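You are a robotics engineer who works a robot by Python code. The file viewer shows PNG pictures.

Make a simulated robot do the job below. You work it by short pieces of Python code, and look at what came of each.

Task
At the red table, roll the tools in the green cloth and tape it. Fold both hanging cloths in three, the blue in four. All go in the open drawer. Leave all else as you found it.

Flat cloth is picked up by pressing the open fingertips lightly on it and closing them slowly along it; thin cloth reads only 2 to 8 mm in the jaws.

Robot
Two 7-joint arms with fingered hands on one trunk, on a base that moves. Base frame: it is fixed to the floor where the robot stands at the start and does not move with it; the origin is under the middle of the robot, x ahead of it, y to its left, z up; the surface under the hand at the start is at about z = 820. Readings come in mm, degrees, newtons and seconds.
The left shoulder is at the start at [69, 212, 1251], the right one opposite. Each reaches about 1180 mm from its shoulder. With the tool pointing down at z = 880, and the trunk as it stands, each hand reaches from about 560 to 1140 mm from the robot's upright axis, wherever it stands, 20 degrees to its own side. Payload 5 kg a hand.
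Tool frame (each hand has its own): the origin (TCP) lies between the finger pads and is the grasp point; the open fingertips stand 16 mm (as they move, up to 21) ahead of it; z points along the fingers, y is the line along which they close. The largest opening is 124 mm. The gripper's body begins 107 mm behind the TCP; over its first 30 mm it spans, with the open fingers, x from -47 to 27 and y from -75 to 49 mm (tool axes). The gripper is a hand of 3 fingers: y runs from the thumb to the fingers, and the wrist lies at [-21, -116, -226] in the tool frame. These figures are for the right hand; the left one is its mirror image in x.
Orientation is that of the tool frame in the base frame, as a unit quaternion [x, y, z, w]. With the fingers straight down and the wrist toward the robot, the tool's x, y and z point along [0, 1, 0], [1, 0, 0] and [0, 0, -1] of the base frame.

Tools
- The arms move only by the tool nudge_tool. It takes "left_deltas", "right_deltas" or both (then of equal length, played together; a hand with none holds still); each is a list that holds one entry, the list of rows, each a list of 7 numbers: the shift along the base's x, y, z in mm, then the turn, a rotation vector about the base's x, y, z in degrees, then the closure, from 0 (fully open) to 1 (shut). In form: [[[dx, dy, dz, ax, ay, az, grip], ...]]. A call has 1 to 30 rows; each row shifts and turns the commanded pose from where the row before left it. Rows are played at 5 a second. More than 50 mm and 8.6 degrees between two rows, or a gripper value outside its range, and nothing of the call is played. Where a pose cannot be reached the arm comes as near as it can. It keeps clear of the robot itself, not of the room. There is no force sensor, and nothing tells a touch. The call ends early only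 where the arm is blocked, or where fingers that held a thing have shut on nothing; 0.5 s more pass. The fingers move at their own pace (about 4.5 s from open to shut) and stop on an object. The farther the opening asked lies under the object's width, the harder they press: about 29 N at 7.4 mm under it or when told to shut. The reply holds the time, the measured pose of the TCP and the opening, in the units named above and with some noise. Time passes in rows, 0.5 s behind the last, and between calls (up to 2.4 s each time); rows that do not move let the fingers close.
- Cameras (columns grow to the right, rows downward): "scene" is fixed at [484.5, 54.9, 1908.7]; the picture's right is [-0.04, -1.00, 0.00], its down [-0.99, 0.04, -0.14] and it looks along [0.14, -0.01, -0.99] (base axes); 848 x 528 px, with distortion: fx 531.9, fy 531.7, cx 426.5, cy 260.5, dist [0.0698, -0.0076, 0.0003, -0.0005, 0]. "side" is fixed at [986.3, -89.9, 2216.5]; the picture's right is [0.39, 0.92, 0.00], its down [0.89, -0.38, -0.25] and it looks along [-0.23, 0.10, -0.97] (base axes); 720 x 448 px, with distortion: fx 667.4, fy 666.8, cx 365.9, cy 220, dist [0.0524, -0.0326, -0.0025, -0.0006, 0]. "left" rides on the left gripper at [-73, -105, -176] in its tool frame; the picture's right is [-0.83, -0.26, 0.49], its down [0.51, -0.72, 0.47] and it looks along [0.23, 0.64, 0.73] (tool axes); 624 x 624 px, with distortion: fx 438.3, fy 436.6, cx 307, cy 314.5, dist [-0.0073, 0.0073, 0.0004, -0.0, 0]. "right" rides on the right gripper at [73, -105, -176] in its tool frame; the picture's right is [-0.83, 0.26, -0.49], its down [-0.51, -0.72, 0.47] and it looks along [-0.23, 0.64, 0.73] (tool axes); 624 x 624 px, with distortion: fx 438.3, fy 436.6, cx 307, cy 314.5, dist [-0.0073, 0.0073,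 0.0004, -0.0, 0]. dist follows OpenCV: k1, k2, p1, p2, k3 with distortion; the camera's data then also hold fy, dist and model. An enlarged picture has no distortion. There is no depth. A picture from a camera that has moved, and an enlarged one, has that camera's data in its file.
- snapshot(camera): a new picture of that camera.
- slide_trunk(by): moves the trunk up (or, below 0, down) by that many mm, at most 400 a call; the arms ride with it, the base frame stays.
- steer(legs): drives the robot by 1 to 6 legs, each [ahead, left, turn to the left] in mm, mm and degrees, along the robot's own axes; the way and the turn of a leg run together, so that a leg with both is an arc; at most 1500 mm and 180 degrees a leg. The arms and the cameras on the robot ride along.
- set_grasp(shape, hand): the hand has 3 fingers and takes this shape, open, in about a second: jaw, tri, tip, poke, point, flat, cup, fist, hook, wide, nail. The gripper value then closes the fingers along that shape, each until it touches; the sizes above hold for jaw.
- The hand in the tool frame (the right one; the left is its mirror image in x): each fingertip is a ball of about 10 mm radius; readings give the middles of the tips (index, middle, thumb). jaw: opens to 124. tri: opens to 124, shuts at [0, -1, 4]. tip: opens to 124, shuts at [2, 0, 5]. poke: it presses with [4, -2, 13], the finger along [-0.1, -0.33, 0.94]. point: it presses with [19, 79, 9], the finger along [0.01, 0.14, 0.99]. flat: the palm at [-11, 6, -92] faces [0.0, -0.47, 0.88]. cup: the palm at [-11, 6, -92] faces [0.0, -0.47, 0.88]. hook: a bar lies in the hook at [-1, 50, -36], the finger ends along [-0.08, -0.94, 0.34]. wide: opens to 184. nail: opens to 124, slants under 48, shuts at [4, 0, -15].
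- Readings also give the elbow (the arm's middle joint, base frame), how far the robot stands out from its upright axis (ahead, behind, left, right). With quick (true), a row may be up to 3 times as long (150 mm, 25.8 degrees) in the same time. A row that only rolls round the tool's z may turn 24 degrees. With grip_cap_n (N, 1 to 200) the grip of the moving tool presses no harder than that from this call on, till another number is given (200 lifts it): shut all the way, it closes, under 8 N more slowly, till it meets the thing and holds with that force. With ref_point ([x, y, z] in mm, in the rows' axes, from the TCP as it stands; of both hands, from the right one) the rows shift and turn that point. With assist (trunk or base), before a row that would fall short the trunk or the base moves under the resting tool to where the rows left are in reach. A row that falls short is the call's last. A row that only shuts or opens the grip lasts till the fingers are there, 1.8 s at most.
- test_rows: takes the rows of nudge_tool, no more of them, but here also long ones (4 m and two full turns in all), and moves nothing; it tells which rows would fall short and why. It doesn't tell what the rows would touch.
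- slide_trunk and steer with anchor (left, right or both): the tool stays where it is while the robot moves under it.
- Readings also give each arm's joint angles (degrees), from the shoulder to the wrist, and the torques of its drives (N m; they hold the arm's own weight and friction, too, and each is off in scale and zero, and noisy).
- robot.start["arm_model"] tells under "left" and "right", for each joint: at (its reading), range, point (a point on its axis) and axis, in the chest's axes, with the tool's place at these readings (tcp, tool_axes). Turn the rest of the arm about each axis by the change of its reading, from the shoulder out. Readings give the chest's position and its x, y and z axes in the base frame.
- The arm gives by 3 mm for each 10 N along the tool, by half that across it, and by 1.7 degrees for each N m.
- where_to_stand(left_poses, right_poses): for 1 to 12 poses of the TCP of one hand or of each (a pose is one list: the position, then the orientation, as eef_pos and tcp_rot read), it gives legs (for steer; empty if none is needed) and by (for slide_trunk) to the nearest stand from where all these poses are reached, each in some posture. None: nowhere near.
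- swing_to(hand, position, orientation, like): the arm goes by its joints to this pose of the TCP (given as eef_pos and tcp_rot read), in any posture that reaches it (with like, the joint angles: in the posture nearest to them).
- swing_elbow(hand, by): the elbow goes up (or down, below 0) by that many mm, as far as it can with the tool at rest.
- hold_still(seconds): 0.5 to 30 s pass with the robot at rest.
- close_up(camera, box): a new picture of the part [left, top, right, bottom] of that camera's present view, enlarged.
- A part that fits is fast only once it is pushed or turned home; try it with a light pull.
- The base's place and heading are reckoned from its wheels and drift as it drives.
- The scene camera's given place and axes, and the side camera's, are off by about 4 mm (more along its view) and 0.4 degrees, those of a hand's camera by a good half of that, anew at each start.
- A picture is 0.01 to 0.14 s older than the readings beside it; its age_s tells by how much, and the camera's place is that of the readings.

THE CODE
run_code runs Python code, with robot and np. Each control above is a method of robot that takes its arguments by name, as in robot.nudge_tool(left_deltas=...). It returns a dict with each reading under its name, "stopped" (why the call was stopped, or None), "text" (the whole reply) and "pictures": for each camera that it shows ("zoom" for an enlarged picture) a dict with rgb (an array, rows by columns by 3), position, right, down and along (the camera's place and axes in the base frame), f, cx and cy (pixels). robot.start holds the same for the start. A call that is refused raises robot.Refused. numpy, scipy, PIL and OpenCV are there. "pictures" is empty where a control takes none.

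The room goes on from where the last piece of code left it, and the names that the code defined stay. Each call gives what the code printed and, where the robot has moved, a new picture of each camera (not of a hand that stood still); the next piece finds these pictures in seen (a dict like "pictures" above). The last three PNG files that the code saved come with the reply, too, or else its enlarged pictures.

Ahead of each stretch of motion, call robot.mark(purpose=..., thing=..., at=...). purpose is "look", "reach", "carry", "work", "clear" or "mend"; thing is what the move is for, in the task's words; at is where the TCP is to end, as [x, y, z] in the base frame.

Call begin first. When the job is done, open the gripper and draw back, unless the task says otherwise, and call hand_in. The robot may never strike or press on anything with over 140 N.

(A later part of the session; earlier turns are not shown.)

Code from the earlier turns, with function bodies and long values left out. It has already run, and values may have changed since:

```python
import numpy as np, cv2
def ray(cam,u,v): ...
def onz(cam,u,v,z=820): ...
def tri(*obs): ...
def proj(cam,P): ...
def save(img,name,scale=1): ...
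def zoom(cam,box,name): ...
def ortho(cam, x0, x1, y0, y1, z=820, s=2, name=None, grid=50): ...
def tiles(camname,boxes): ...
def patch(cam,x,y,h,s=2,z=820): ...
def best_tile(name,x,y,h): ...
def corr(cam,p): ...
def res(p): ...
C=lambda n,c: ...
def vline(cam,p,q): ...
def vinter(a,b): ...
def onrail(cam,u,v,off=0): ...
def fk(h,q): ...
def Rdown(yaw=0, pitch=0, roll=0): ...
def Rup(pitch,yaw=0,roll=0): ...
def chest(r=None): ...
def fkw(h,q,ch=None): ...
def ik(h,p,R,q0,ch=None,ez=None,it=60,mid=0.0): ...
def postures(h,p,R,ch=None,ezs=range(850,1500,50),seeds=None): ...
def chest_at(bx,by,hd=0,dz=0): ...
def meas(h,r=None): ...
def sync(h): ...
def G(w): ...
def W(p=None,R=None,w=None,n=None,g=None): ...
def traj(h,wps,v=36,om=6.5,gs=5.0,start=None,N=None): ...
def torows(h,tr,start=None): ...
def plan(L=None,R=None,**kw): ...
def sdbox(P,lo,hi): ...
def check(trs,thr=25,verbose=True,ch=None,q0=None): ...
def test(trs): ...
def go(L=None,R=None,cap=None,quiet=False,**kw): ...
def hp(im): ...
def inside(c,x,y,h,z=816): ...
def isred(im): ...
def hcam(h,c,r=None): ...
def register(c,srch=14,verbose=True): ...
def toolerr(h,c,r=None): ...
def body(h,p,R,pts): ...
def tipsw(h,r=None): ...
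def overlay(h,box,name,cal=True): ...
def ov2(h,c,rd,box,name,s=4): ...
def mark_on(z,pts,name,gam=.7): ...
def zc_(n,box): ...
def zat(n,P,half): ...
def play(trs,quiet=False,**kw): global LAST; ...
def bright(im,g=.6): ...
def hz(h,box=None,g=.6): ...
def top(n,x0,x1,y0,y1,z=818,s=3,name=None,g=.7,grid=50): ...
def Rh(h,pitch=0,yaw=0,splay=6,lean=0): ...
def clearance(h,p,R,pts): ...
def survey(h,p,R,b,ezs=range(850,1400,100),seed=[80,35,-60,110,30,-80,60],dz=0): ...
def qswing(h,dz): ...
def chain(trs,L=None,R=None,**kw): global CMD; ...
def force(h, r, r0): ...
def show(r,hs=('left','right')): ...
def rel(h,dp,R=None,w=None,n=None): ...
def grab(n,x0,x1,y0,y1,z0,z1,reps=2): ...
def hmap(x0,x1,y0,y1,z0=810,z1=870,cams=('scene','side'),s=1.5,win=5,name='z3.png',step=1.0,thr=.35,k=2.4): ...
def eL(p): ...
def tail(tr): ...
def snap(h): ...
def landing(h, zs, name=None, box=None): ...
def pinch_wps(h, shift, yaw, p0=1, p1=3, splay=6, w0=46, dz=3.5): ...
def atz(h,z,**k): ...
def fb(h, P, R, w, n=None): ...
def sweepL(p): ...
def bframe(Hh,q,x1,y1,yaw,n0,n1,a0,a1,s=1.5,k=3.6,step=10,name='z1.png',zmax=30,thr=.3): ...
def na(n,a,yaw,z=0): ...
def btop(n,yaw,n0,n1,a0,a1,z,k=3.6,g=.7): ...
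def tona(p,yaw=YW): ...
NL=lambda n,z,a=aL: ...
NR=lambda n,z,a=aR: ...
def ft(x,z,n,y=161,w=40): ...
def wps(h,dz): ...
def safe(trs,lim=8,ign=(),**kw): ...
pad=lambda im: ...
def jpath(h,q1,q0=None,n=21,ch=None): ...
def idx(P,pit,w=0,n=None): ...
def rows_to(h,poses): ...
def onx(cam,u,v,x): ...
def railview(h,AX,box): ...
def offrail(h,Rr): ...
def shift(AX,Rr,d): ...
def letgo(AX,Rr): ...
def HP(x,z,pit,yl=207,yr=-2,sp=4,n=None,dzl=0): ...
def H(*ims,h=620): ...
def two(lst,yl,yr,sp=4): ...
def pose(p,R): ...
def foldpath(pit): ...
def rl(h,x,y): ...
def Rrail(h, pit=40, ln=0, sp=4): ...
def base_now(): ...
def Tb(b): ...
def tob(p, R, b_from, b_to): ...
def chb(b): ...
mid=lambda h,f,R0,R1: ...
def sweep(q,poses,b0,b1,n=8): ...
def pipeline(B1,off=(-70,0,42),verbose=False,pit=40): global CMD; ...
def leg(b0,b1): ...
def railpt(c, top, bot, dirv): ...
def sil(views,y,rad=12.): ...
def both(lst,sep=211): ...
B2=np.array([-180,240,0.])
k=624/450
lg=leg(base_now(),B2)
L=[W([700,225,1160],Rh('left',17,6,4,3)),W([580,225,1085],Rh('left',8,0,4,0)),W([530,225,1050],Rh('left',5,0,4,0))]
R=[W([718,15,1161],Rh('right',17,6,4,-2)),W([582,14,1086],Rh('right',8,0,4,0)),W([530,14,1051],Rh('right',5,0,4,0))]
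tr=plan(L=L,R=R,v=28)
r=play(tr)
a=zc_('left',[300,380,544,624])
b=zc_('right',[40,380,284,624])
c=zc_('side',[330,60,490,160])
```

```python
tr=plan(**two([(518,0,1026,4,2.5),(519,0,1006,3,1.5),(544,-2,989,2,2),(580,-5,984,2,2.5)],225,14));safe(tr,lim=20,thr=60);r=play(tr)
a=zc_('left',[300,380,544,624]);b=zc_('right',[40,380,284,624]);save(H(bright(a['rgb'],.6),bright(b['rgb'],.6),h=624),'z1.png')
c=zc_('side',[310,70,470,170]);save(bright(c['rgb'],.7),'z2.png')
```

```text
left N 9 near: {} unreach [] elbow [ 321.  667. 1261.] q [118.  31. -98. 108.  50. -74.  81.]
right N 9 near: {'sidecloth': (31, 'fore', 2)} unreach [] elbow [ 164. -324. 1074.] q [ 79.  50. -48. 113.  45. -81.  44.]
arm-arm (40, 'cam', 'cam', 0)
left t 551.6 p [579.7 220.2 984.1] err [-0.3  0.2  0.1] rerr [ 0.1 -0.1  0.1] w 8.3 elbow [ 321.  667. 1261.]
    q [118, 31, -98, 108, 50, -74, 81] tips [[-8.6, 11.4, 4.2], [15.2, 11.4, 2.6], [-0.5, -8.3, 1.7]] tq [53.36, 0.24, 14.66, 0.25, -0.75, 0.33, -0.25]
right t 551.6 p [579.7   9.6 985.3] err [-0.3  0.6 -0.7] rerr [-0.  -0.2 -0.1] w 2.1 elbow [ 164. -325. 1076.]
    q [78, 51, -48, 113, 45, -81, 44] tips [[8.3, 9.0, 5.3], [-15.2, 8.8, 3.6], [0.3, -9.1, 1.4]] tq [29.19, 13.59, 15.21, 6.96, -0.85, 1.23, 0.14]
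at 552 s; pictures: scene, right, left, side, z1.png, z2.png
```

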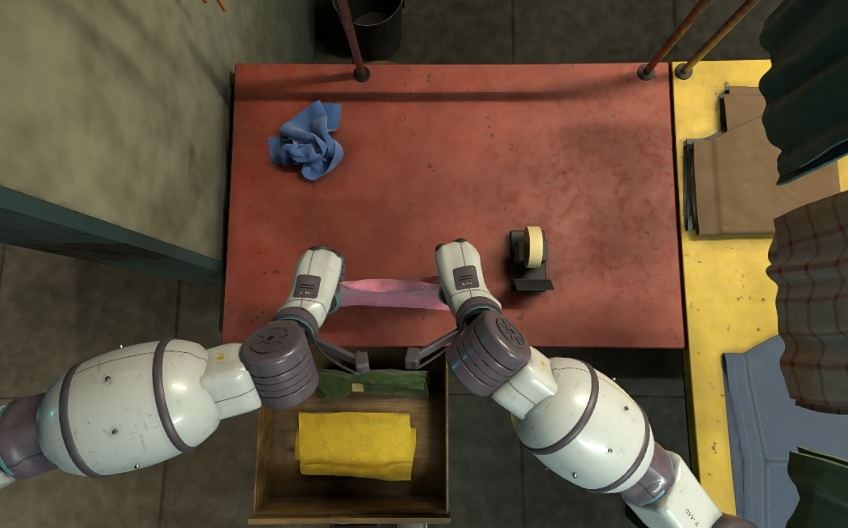

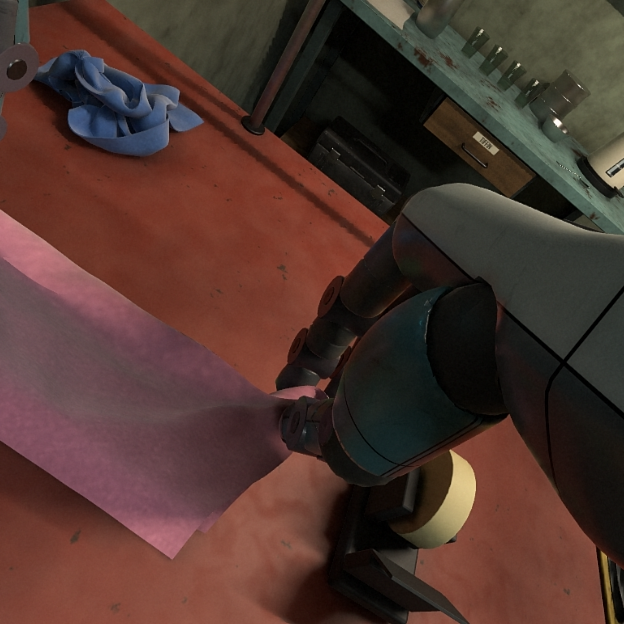

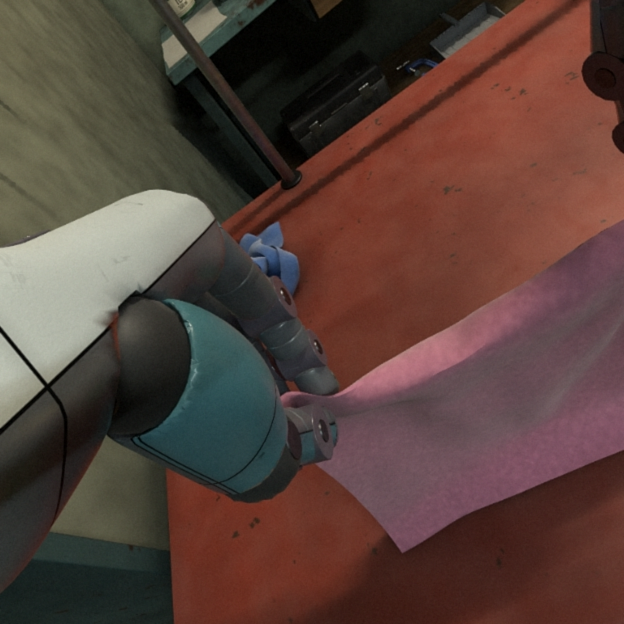

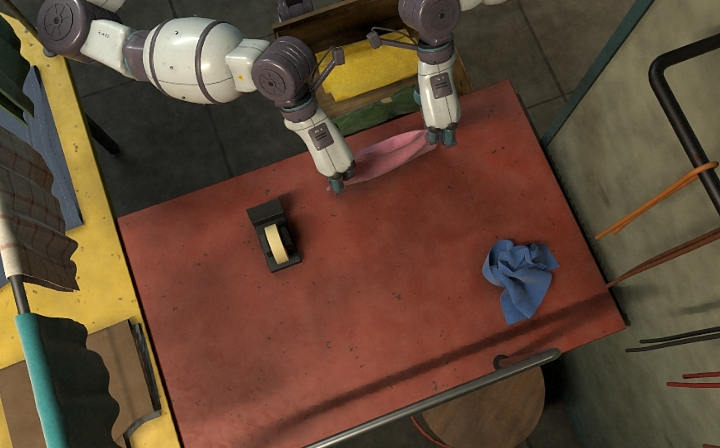

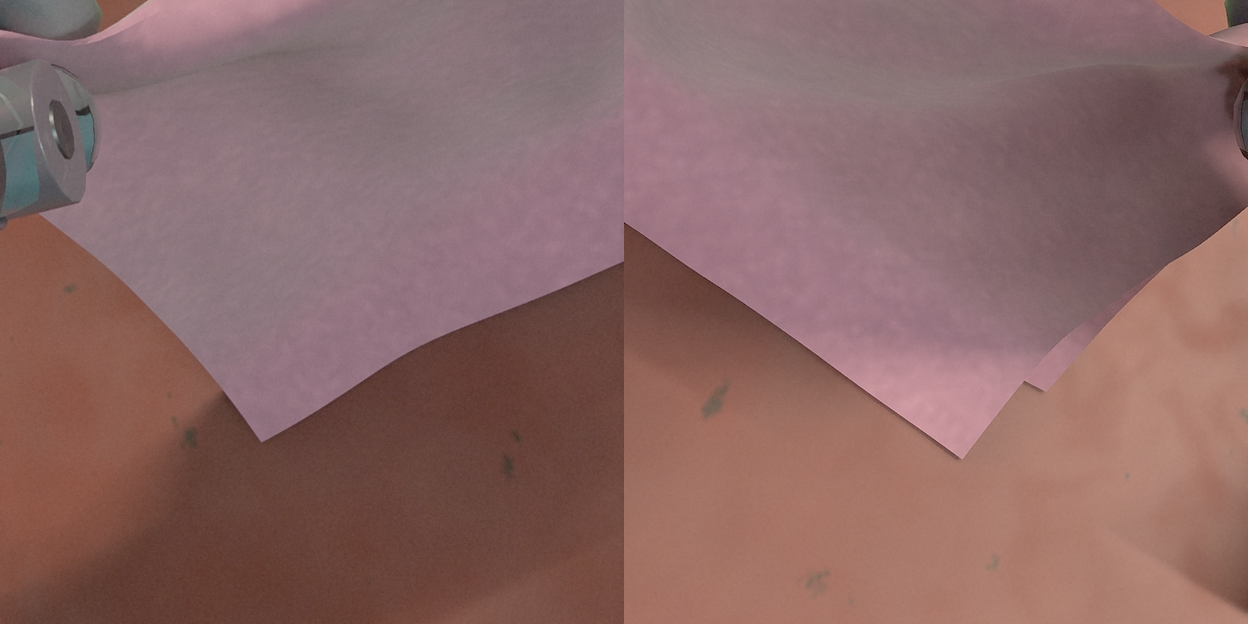

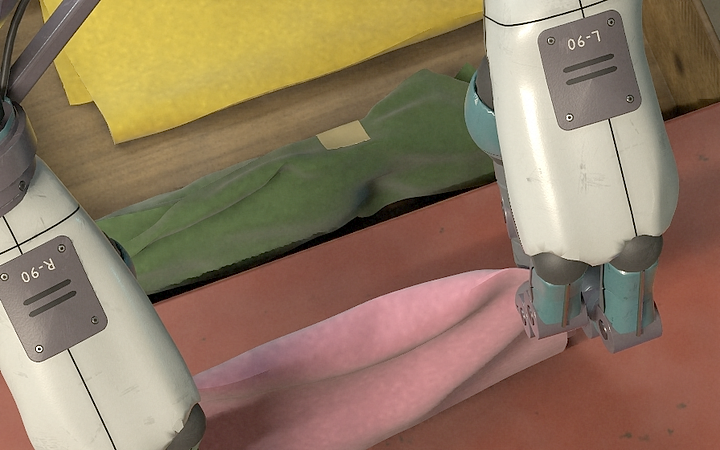

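```python
print('frontL',onz(a,262,441,816).round(),'frontR',onz(b,338,459,818).round(),'backR',onz(b,421,392,818).round())
tr=plan(**two([(645,-6,925,0,4),(700,-6,872,-3,3.5),(722,-6,848,-5,2.5)],225,14));safe(tr,lim=20,thr=60);r=play(tr)
im=top('scene',460,900,-80,320,z=818,s=2,name='z2.png')
save(H(bright(snap('left')['rgb'],.65),bright(snap('right')['rgb'],.65)),'z1.png')
```

```text
frontL [547. 254. 816.] frontR [529.  -1. 818.] backR [552. -14. 818.]
left N 10 near: {} unreach [] elbow [ 351.  578. 1188.] q [ 109.   20. -100.   73.   58.  -58.   62.]
right N 10 near: {} unreach [] elbow [ 238. -228. 1042.] q [ 82.  36. -53.  79.  45. -69.  30.]
arm-arm (40, 'cam', 'cam', 0)
left t 554.8 p [721.8 218.7 848.7] err [-0.2 -0.3  0.7] rerr [ 0.2 -0.1 -0.1] w 8.3 elbow [ 351.  577. 1187.]
    q [108, 20, -99, 73, 58, -58, 62] tips [[-8.6, 11.4, 4.2], [15.2, 11.4, 2.6], [-0.5, -8.3, 1.7]] tq [62.15, 0.21, 13.57, 0.54, -0.24, 0.49, -0.37]
right t 554.8 p [722.    7.7 849.5] err [-0.  -0.3 -0.5] rerr [ 0.1 -0.1  0.2] w 2.1 elbow [ 237. -226. 1039.]
    q [81, 35, -52, 79, 44, -70, 29] tips [[8.3, 9.0, 5.3], [-15.2, 8.8, 3.6], [0.3, -9.1, 1.4]] tq [37.94, 9.95, 12.83, 10.88, -0.25, 1.29, 0.14]
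at 555 s; pictures: scene, right, left, side, z2.png, z1.png
```

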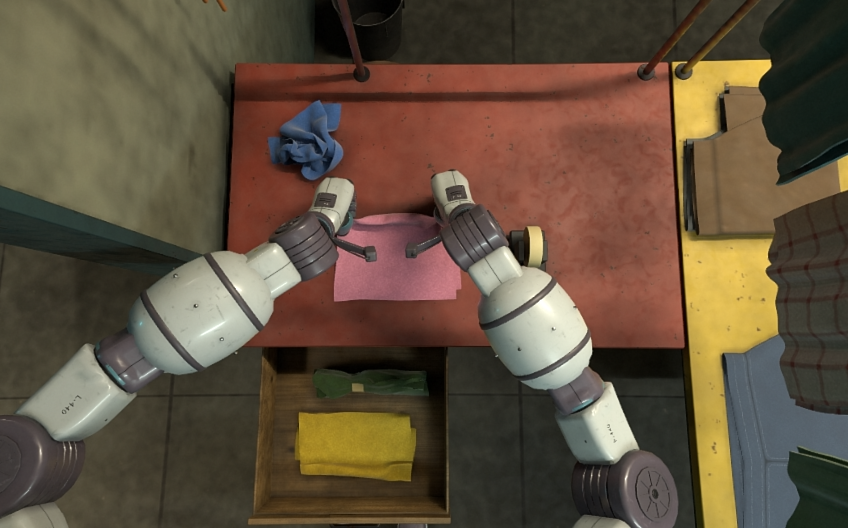

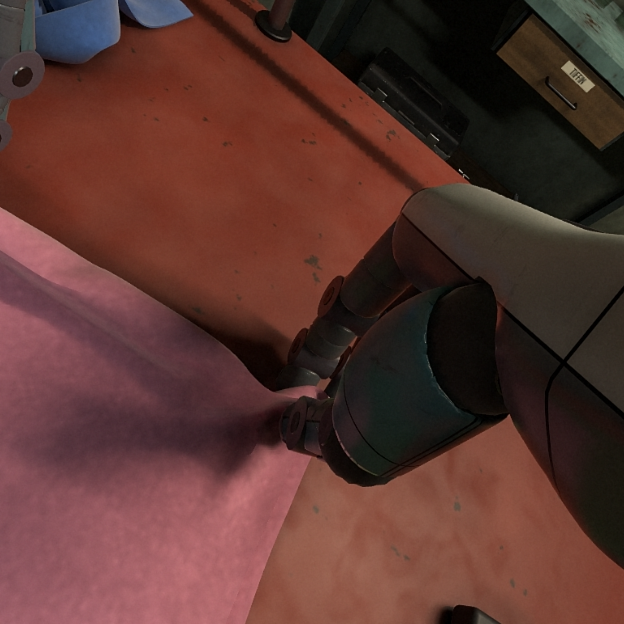

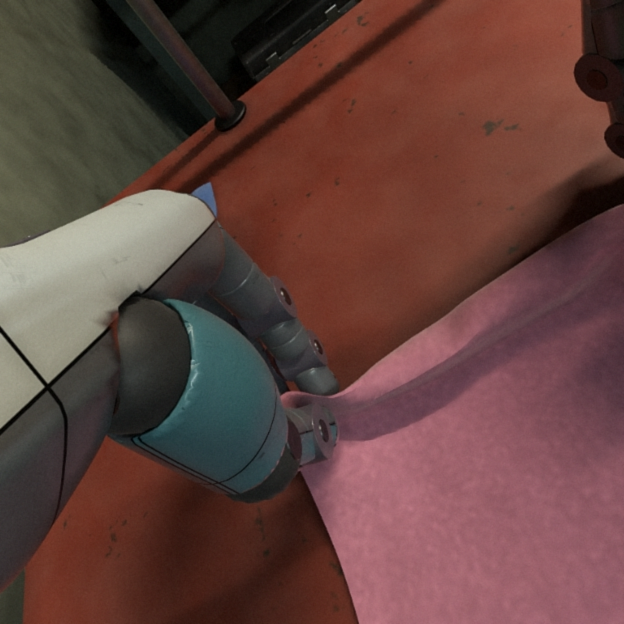

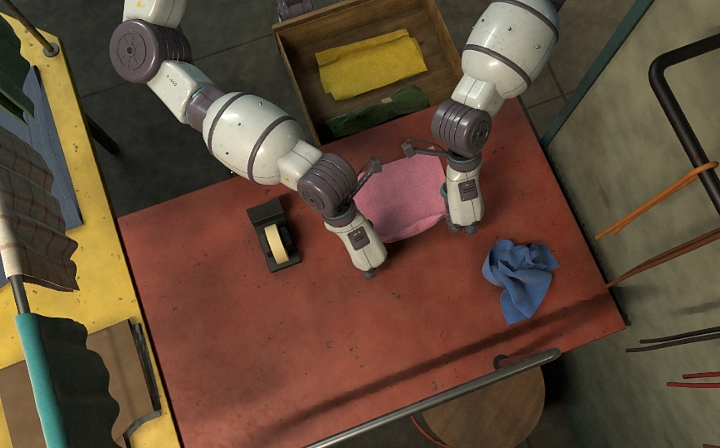

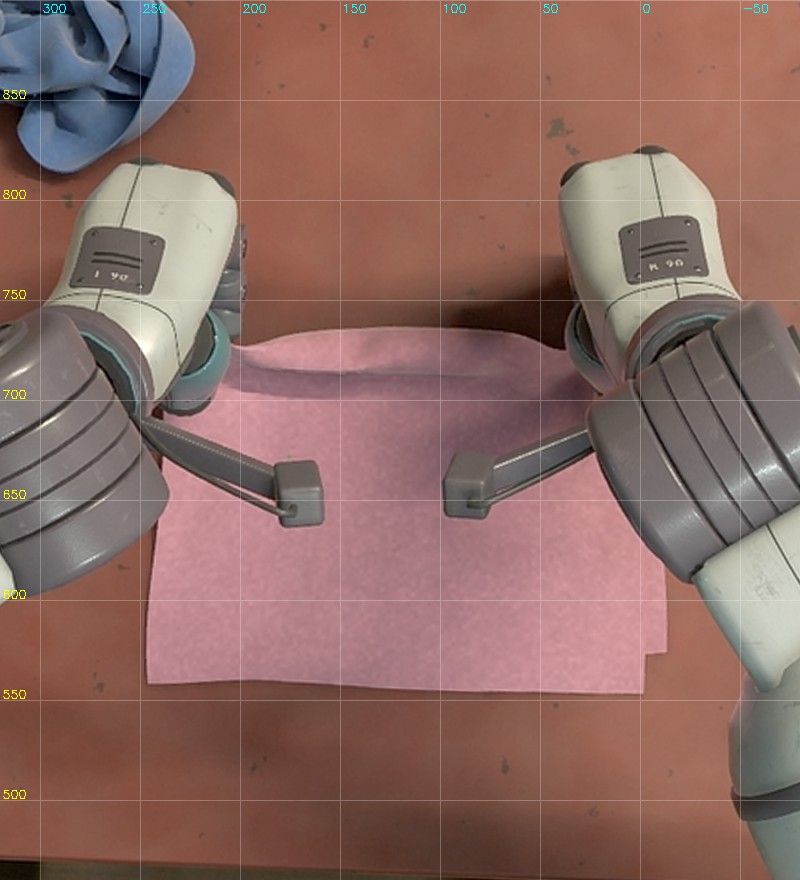

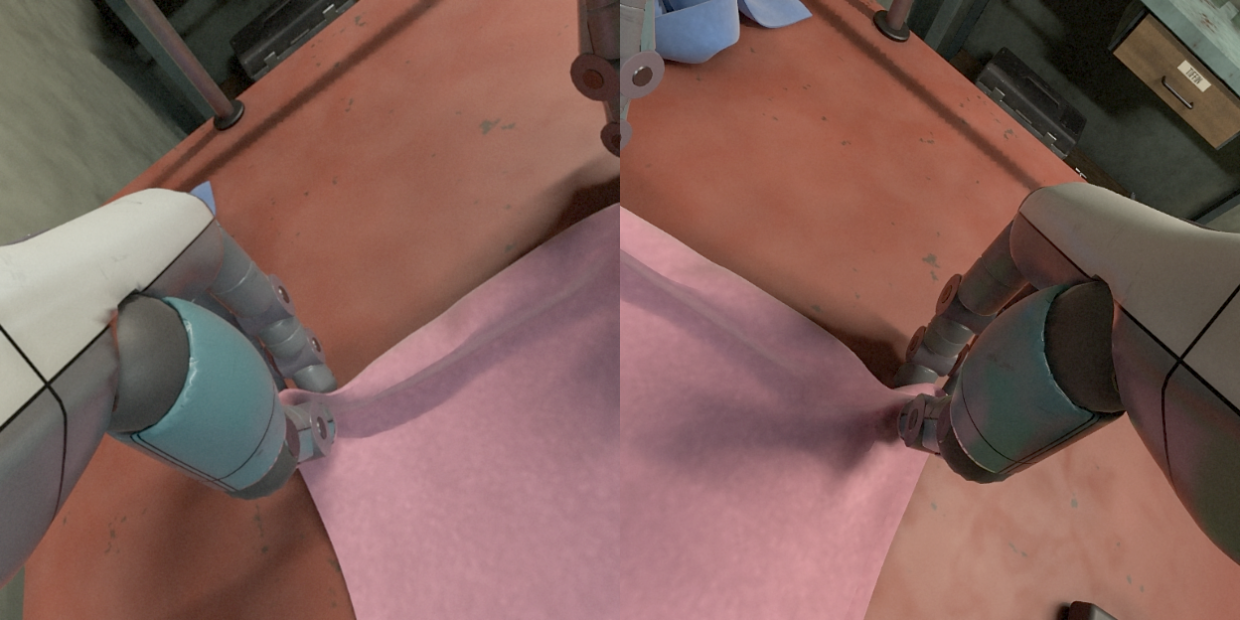

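```python
robot.mark(purpose='clear',thing='pink cloth',at=[745,8,875])
def rl(h,y): return [W([726,y,839],None,0,n=2),W([738,y,840],Rh(h,0,0,4),24,n=4),W([752,y,846],Rh(h,3,0,4),32,n=2.5),W([742,y,878],None,32,n=2.5)]
tr=plan(L=rl('left',219),R=rl('right',8));safe(tr,ign=('table',));r=play(tr,quiet=True)
robot.mark(purpose='reach',thing="pink cloth, corners of the top layer's hem",at=[581,18,834])
tr=plan(L=[W([660,226,880],None),W([585,232,862],Rh('left',2,0,4),32)],R=[W([660,14,881],None),W([581,20,864],Rh('right',2,0,4),32)],v=30);safe(tr,lim=20,thr=50);r=play(tr)
zl,il=landing('left',816);zr,ir=landing('right',818);save(np.hstack([il,ir]),'z1.png')
im=top('scene',500,820,-60,300,z=816,s=2.6,name='z2.png')
Hh,q,im=hmap(530,780,-40,280,k=3,win=2.5,thr=.3,z0=808,z1=848,name='z3.png')
```

```text
left N 11 near: {} unreach [] elbow [ 349.  587. 1197.] q [ 110.   21. -100.   76.   49.  -57.   68.]
right N 11 near: {} unreach [] elbow [ 232. -234. 1040.] q [ 81.  36. -51.  82.  40. -65.  32.]
arm-arm (40, 'cam', 'cam', 0)
left N 8 near: {} unreach [] elbow [ 317.  666. 1190.] q [ 108.   31. -101.  104.   40.  -68.   83.]
right N 8 near: {} unreach [] elbow [ 141. -312. 1025.] q [ 70.  48. -51. 109.  36. -72.  46.]
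arm-arm (40, 'cam', 'cam', 0)
left t 559.5 p [584.5 232.8 862.8] err [-0.5  0.8  0.8] rerr [ 0.1 -0.1  0. ] w 32.2 elbow [ 318.  665. 1195.]
    q [109, 31, -102, 104, 40, -68, 84] tips [[-8.8, 25.3, 5.4], [16.1, 25.9, 5.3], [0.2, -27.5, 3.3]] tq [53.59, -0.11, 14.21, 1.58, -0.7, 0.29, -0.3]
right t 559.5 p [581.   20.5 863.5] err [ 0.   0.5 -0.5] rerr [-0.2 -0.2 -0.1] w 29.6 elbow [ 141. -312. 1026.]
    q [70, 48, -51, 109, 35, -72, 46] tips [[9.1, 26.4, 4.7], [-16.1, 26.7, 5.7], [-0.1, -27.4, 3.5]] tq [29.16, 14.56, 14.34, 9.87, -0.79, 1.16, 0.07]
at 559 s; pictures: scene, right, left, side, z1.png, z2.png, z3.png
```

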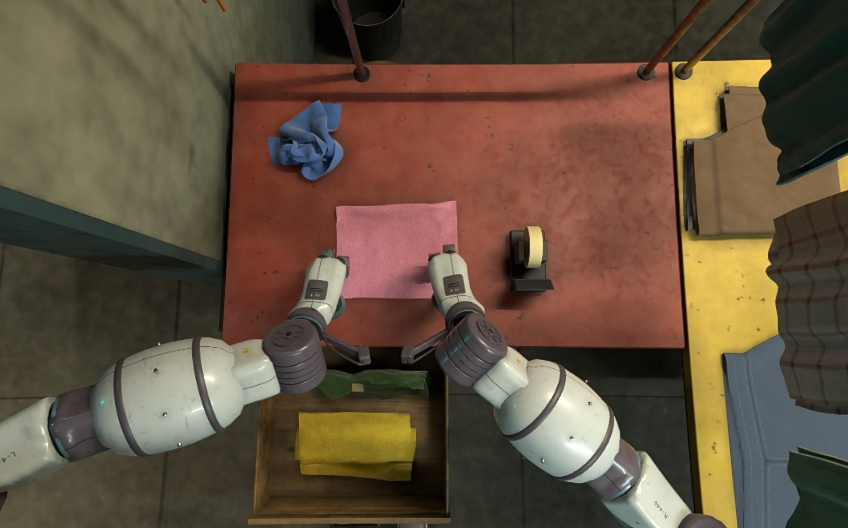

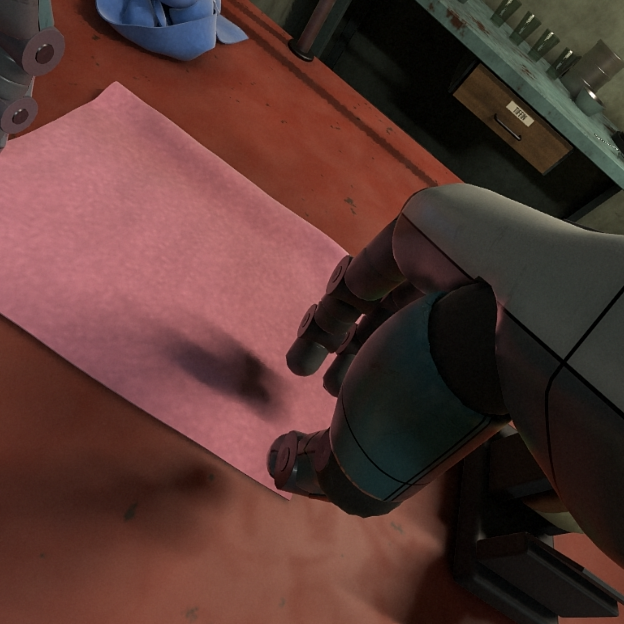

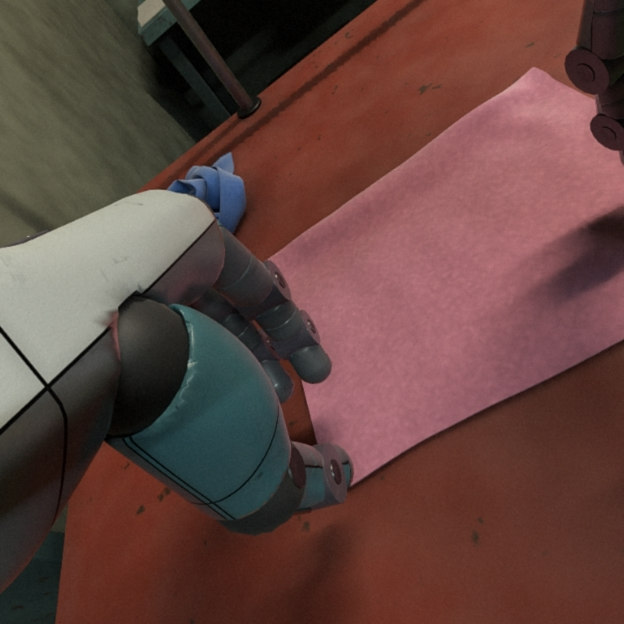

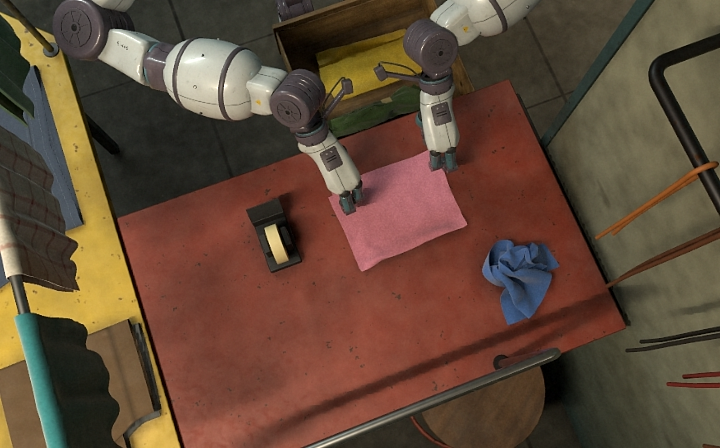

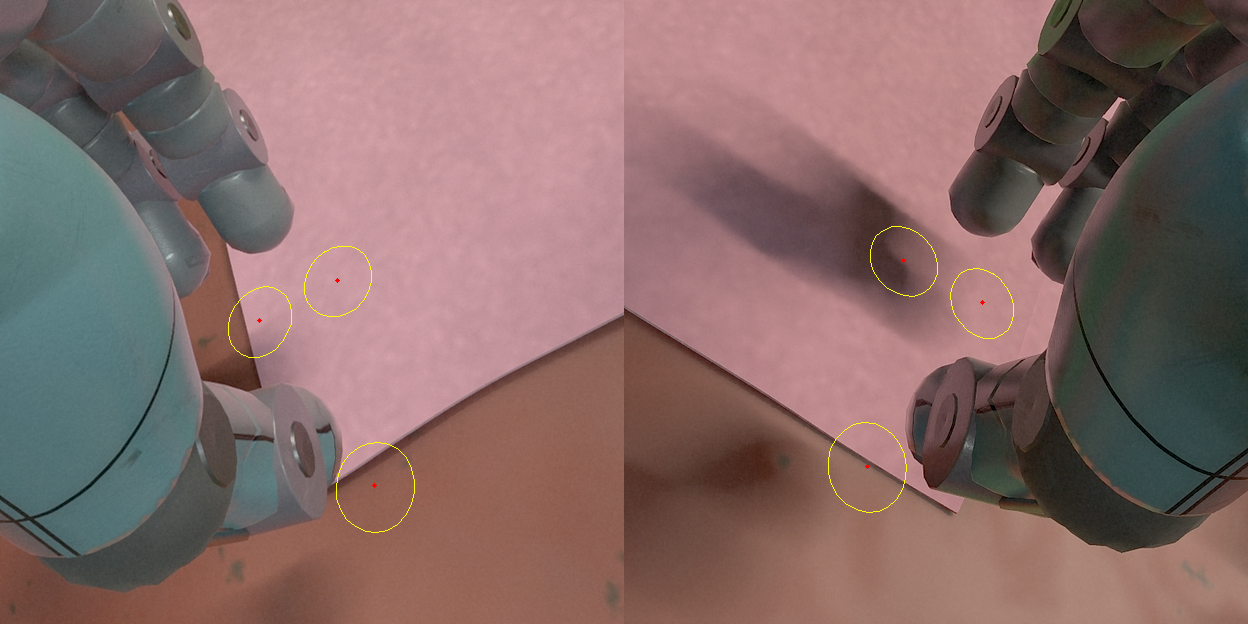

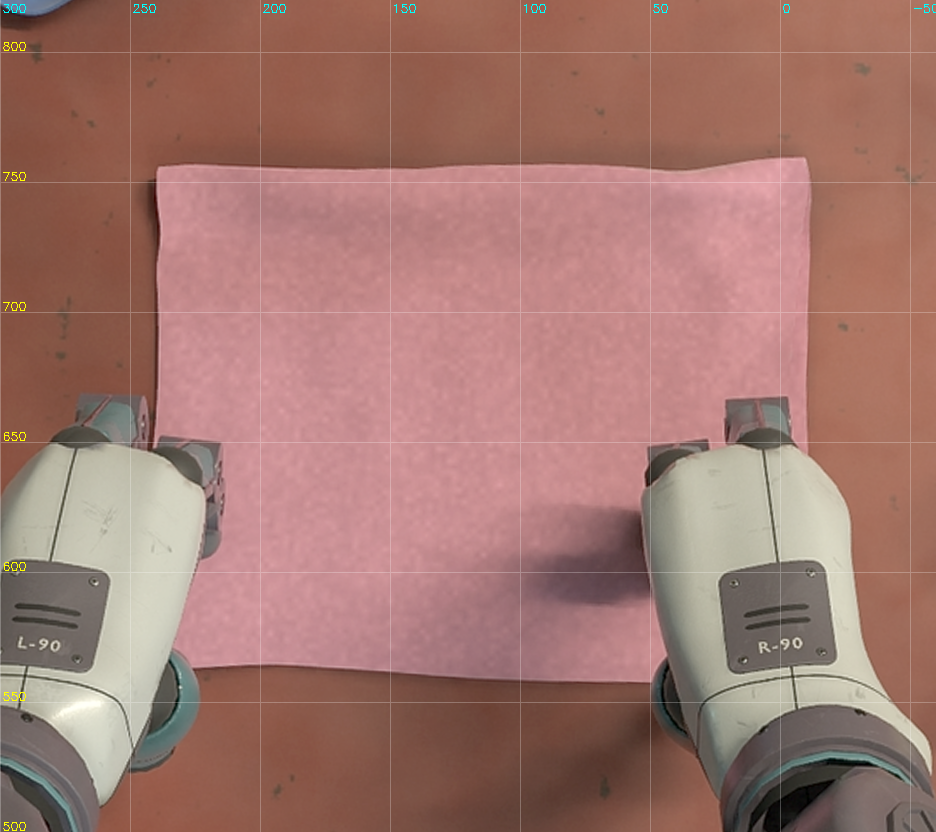

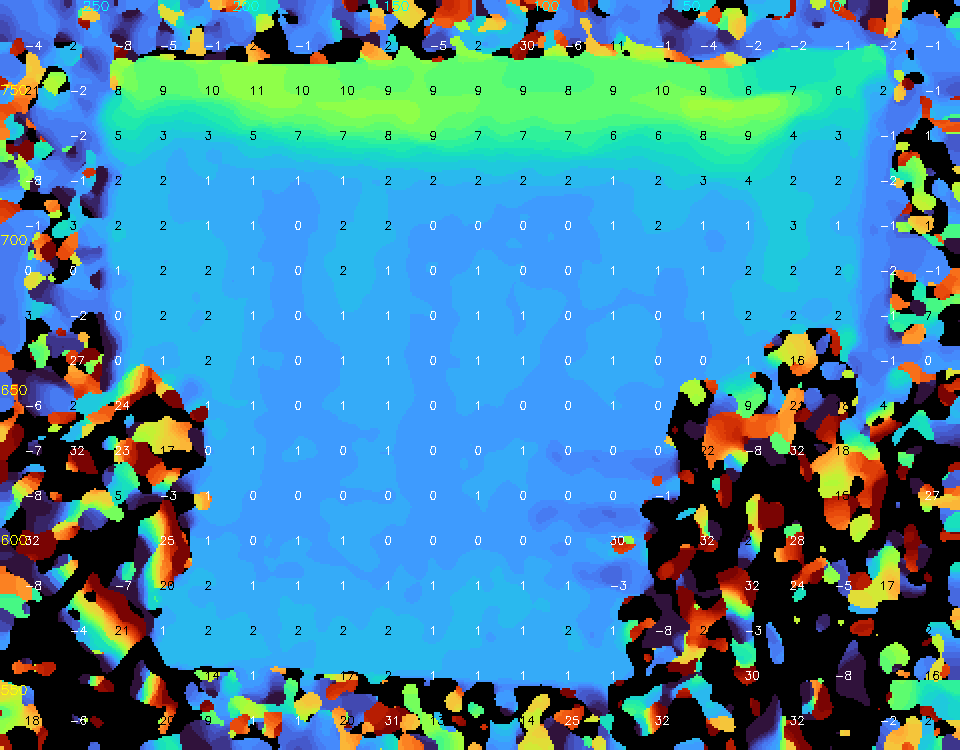

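```python
hl=[onz(zl,u,v,819) for u,v in[(335,484),(420,428),(520,368)]];hr=[onz(zr,u,v,820) for u,v in[(334,513),(240,453),(120,382)]]
print(np.round(hl,1),np.round(hr,1))
def tb(h,P,Rr,w):
    # TCP that puts the thumb ball's middle at P
    return np.array(P,float)-Rr@np.array([0,-(w/2+11.3),3.6])
RL=Rh('left',5,0,4);RR=Rh('right',5,0,4)
xl=np.interp(226,[hl[1][1],hl[0][1]],[hl[1][0],hl[0][0]]);xr=np.interp(21,[hr[0][1],hr[1][1],hr[2][1]],[hr[0][0],hr[1][0],hr[2][0]])
pl=tb('left',[xl-5,226,829],RL,30);pr=tb('right',[xr-1.5,21,830],RR,30);print(pl.round(1),pr.round(1))
tr=plan(L=[W(pl+[0,0,9],RL,30,n=3),W(pl,n=2.5),W(n=1)],R=[W(pr+[0,0,9],RR,30,n=3),W(pr,n=2.5),W(n=1)]);safe(tr,ign=('table',));r=play(tr)
zl,il=hz('left');zr,ir=hz('right');save(np.hstack([il,ir]),'z1.png')
```

```text
[[561.  242.7 819. ]
 [562.3 218.4 819. ]
 [562.6 191.4 819. ]] [[554.1  -6.  820. ]
 [555.2  21.2 820. ]
 [555.4  53.7 820. ]]
[582.7 224.2 834.9] [579.5  22.8 835.9]
left N 7 near: {} unreach [] elbow [ 318.  658. 1174.] q [ 106.   30. -103.  104.   33.  -67.   88.]
right N 7 near: {} unreach [] elbow [ 128. -313. 1013.] q [ 67.  49. -52. 109.  30. -68.  48.]
arm-arm (30, 'cam', 'cam', 3)
left t 561.3 p [582.6 224.5 835. ] err [-0.1  0.3  0.1] rerr [ 0.1  0.2 -0.1] w 30.7 elbow [ 317.  658. 1172.]
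    q [106, 30, -103, 104, 34, -68, 87] tips [[-8.7, 24.4, 4.7], [16.5, 25.0, 5.3], [-0.1, -25.6, 3.8]] tq [52.42, 0.66, 14.19, 3.2, -0.8, 0.16, -0.25]
right t 561.3 p [579.6  23.1 836. ] err [0.1 0.3 0.1] rerr [-0.2  0.  -0.1] w 29.6 elbow [ 129. -311. 1012.]
    q [67, 48, -52, 109, 30, -68, 48] tips [[7.7, 24.6, 5.1], [-16.1, 24.7, 4.9], [0.6, -26.1, 3.0]] tq [26.87, 15.4, 12.39, 10.11, -0.55, 0.81, 0.09]
at 561 s; pictures: scene, right, left, side, z1.png
```

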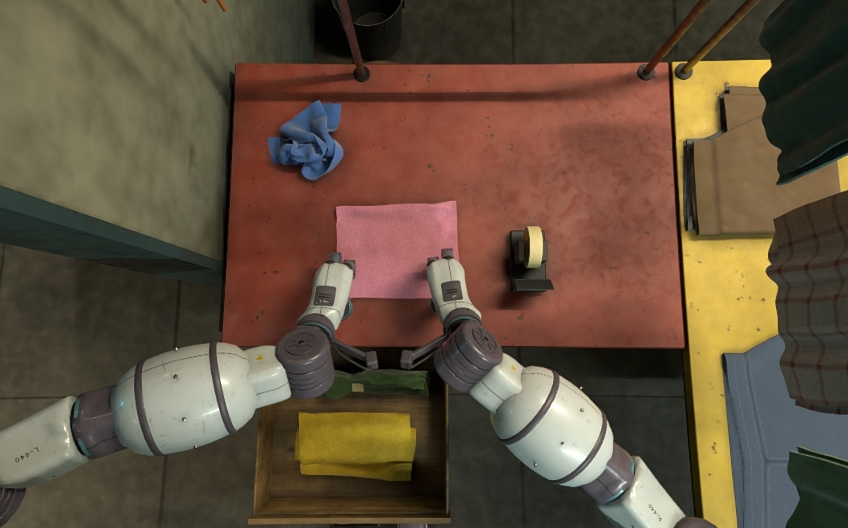

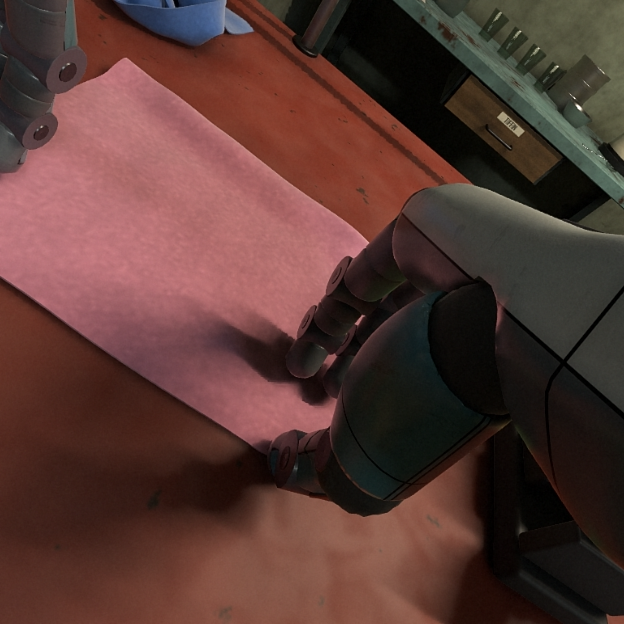

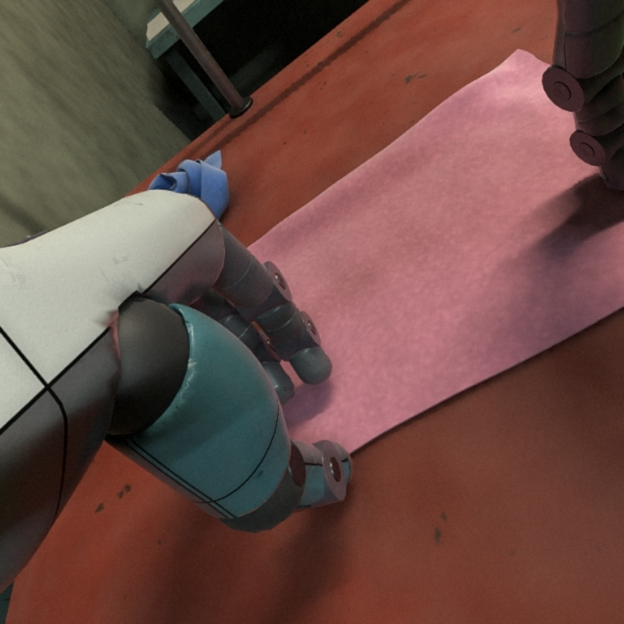

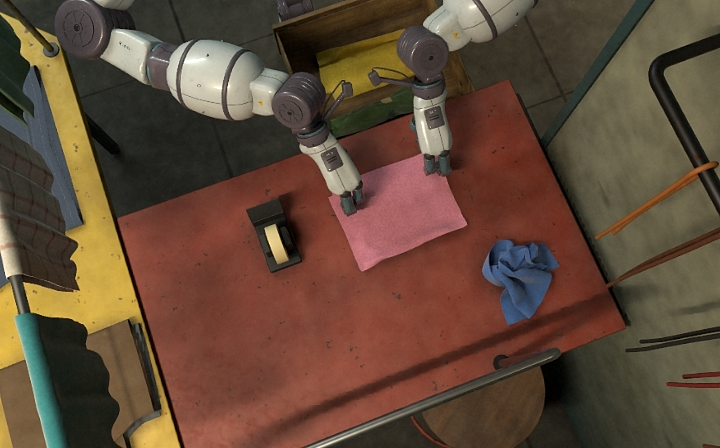

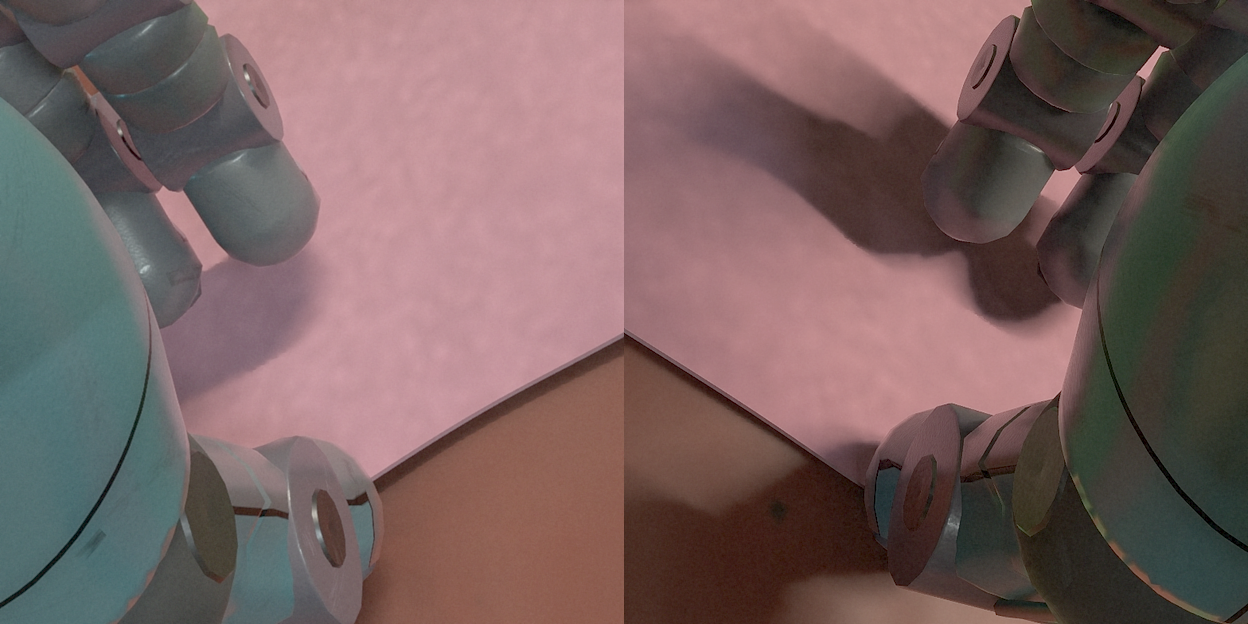

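```python
RL=Rh('left',4,0,4);RR=Rh('right',4,0,4)
tr=plan(L=[rel('left',[0,0,-5],RL,n=2),W(n=1)],R=[rel('right',[0,0,-5],RR,n=2),W(n=1)]);r=play(tr)
zl,il=hz('left');zr,ir=hz('right');save(np.hstack([il,ir]),'z1.png')
```

```text
left t 562.2 p [581.7 224.6 831.6] err [-1.   0.4  1.7] rerr [0.1 0.  0. ] w 30.9 elbow [ 319.  656. 1174.]
    q [106, 30, -103, 103, 34, -67, 87] tips [[-8.7, 24.4, 4.7], [16.5, 25.0, 5.3], [-0.1, -24.1, 2.7]] tq [51.4, 0.65, 13.1, 2.91, -0.41, 0.18, -0.39]
right t 562.2 p [579.5  23.1 835.5] err [-0.   0.3  4.6] rerr [-0.3  0.2 -0.2] w 28.9 elbow [ 132. -310. 1012.]
    q [67, 48, -52, 109, 31, -69, 47] tips [[7.7, 24.6, 5.1], [-16.1, 24.7, 4.9], [-0.2, -24.3, 4.1]] tq [22.6, 14.53, 9.44, 7.09, 0.06, 0.47, -0.01]
at 562 s; pictures: scene, left, side, z1.png
```

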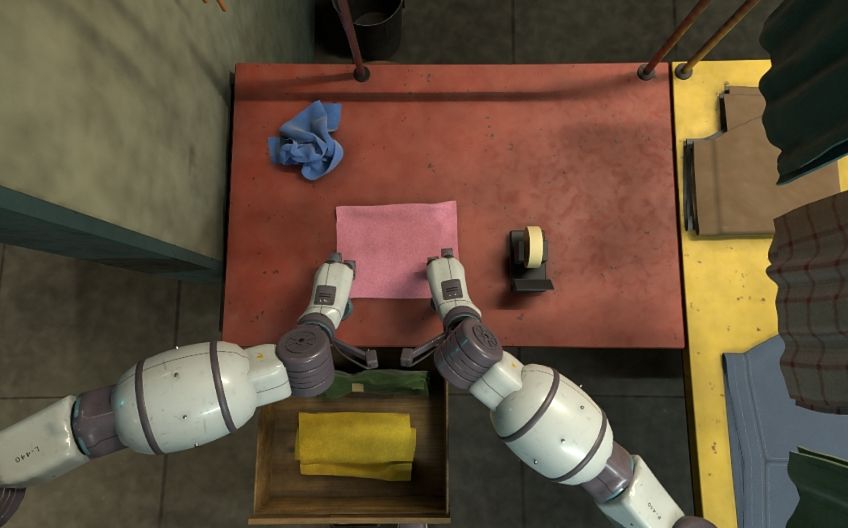

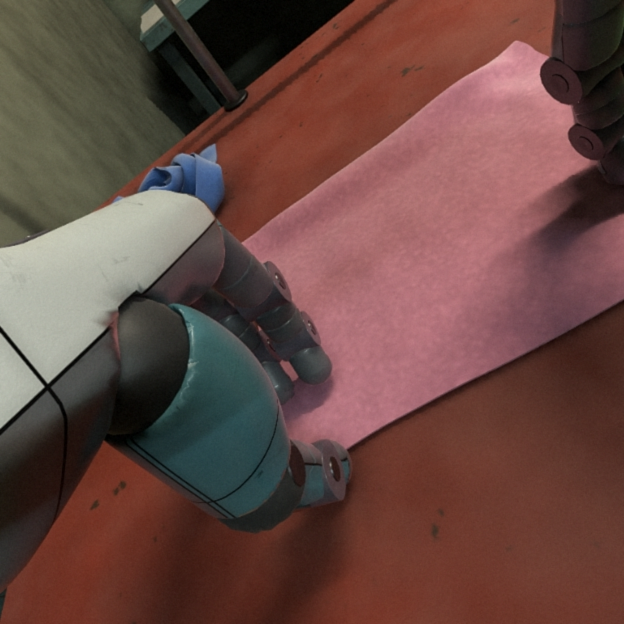

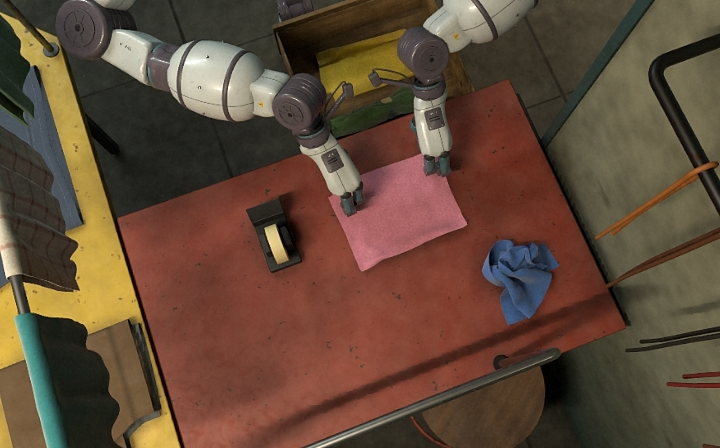

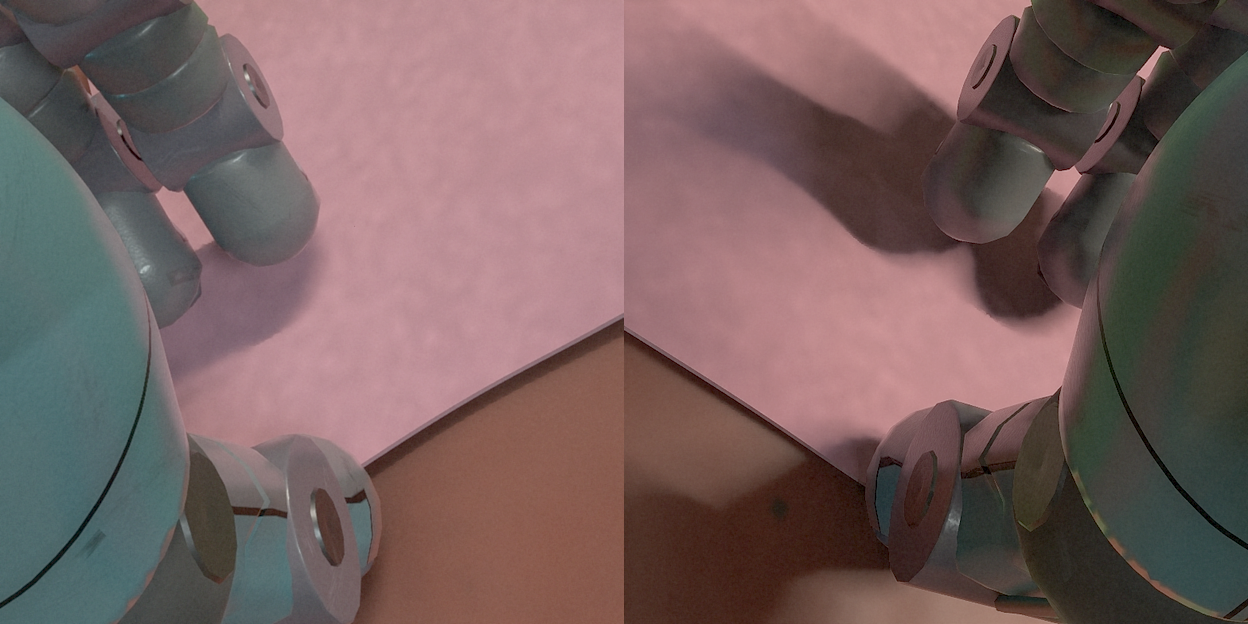

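```python
RL=Rh('left',1.8,0,4);RR=Rh('right',1.8,0,4)
tr=plan(L=[W([582.5,224.3,830.6],RL,n=2),W(n=1)],R=[W([579.5,22.8,833.8],RR,n=2),W(n=1)]);r=play(tr)
tr=plan(L=[rel('left',[-6,0,0],None,16,n=5)],R=[rel('right',[-6,0,0],None,16,n=5)]);r=play(tr,grip_cap_n=12)
zl,il=hz('left');zr,ir=hz('right');save(np.hstack([il,ir]),'z1.png')
```

```text
left t 563.1 p [582.3 225.  831.2] err [-0.2  0.7  0.6] rerr [ 0.2 -0.2  0. ] w 29.4 elbow [ 320.  655. 1176.]
    q [107, 29, -103, 102, 38, -67, 85] tips [[-8.7, 24.4, 4.7], [16.5, 25.0, 5.3], [0.2, -26.1, 3.7]] tq [51.76, 0.01, 13.87, 2.64, -0.67, 0.31, -0.27]
right t 563.1 p [580.   23.3 834.4] err [0.5 0.5 0.6] rerr [-0.1  0.2 -0.2] w 30.4 elbow [ 137. -307. 1013.]
    q [68, 48, -52, 108, 34, -70, 46] tips [[7.7, 24.6, 5.1], [-16.1, 24.7, 4.9], [-0.1, -27.8, 3.1]] tq [25.27, 15.2, 12.35, 9.53, -0.27, 0.89, 0.2]
left t 565.3 p [575.8 224.7 831.3] err [-0.7  0.4  0.7] rerr [ 0.2 -0.2  0. ] w 17.4 elbow [ 319.  657. 1175.]
    q [106, 30, -103, 103, 37, -67, 86] tips [[-9.7, 16.9, 4.3], [15.9, 17.5, 5.2], [-0.8, -18.4, 2.5]] tq [52.61, 0.12, 14.0, 2.35, -0.65, 0.23, -0.31]
right t 565.3 p [574.1  23.1 834.5] err [0.6 0.3 0.7] rerr [-0.1  0.  -0.2] w 16.1 elbow [ 134. -311. 1017.]
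    q [68, 48, -52, 109, 33, -70, 47] tips [[8.8, 17.1, 4.9], [-15.6, 16.8, 5.1], [-0.5, -18.9, 3.3]] tq [26.31, 14.97, 12.73, 8.75, -0.39, 0.65, 0.11]
at 565 s; pictures: scene, right, left, side, z1.png
```

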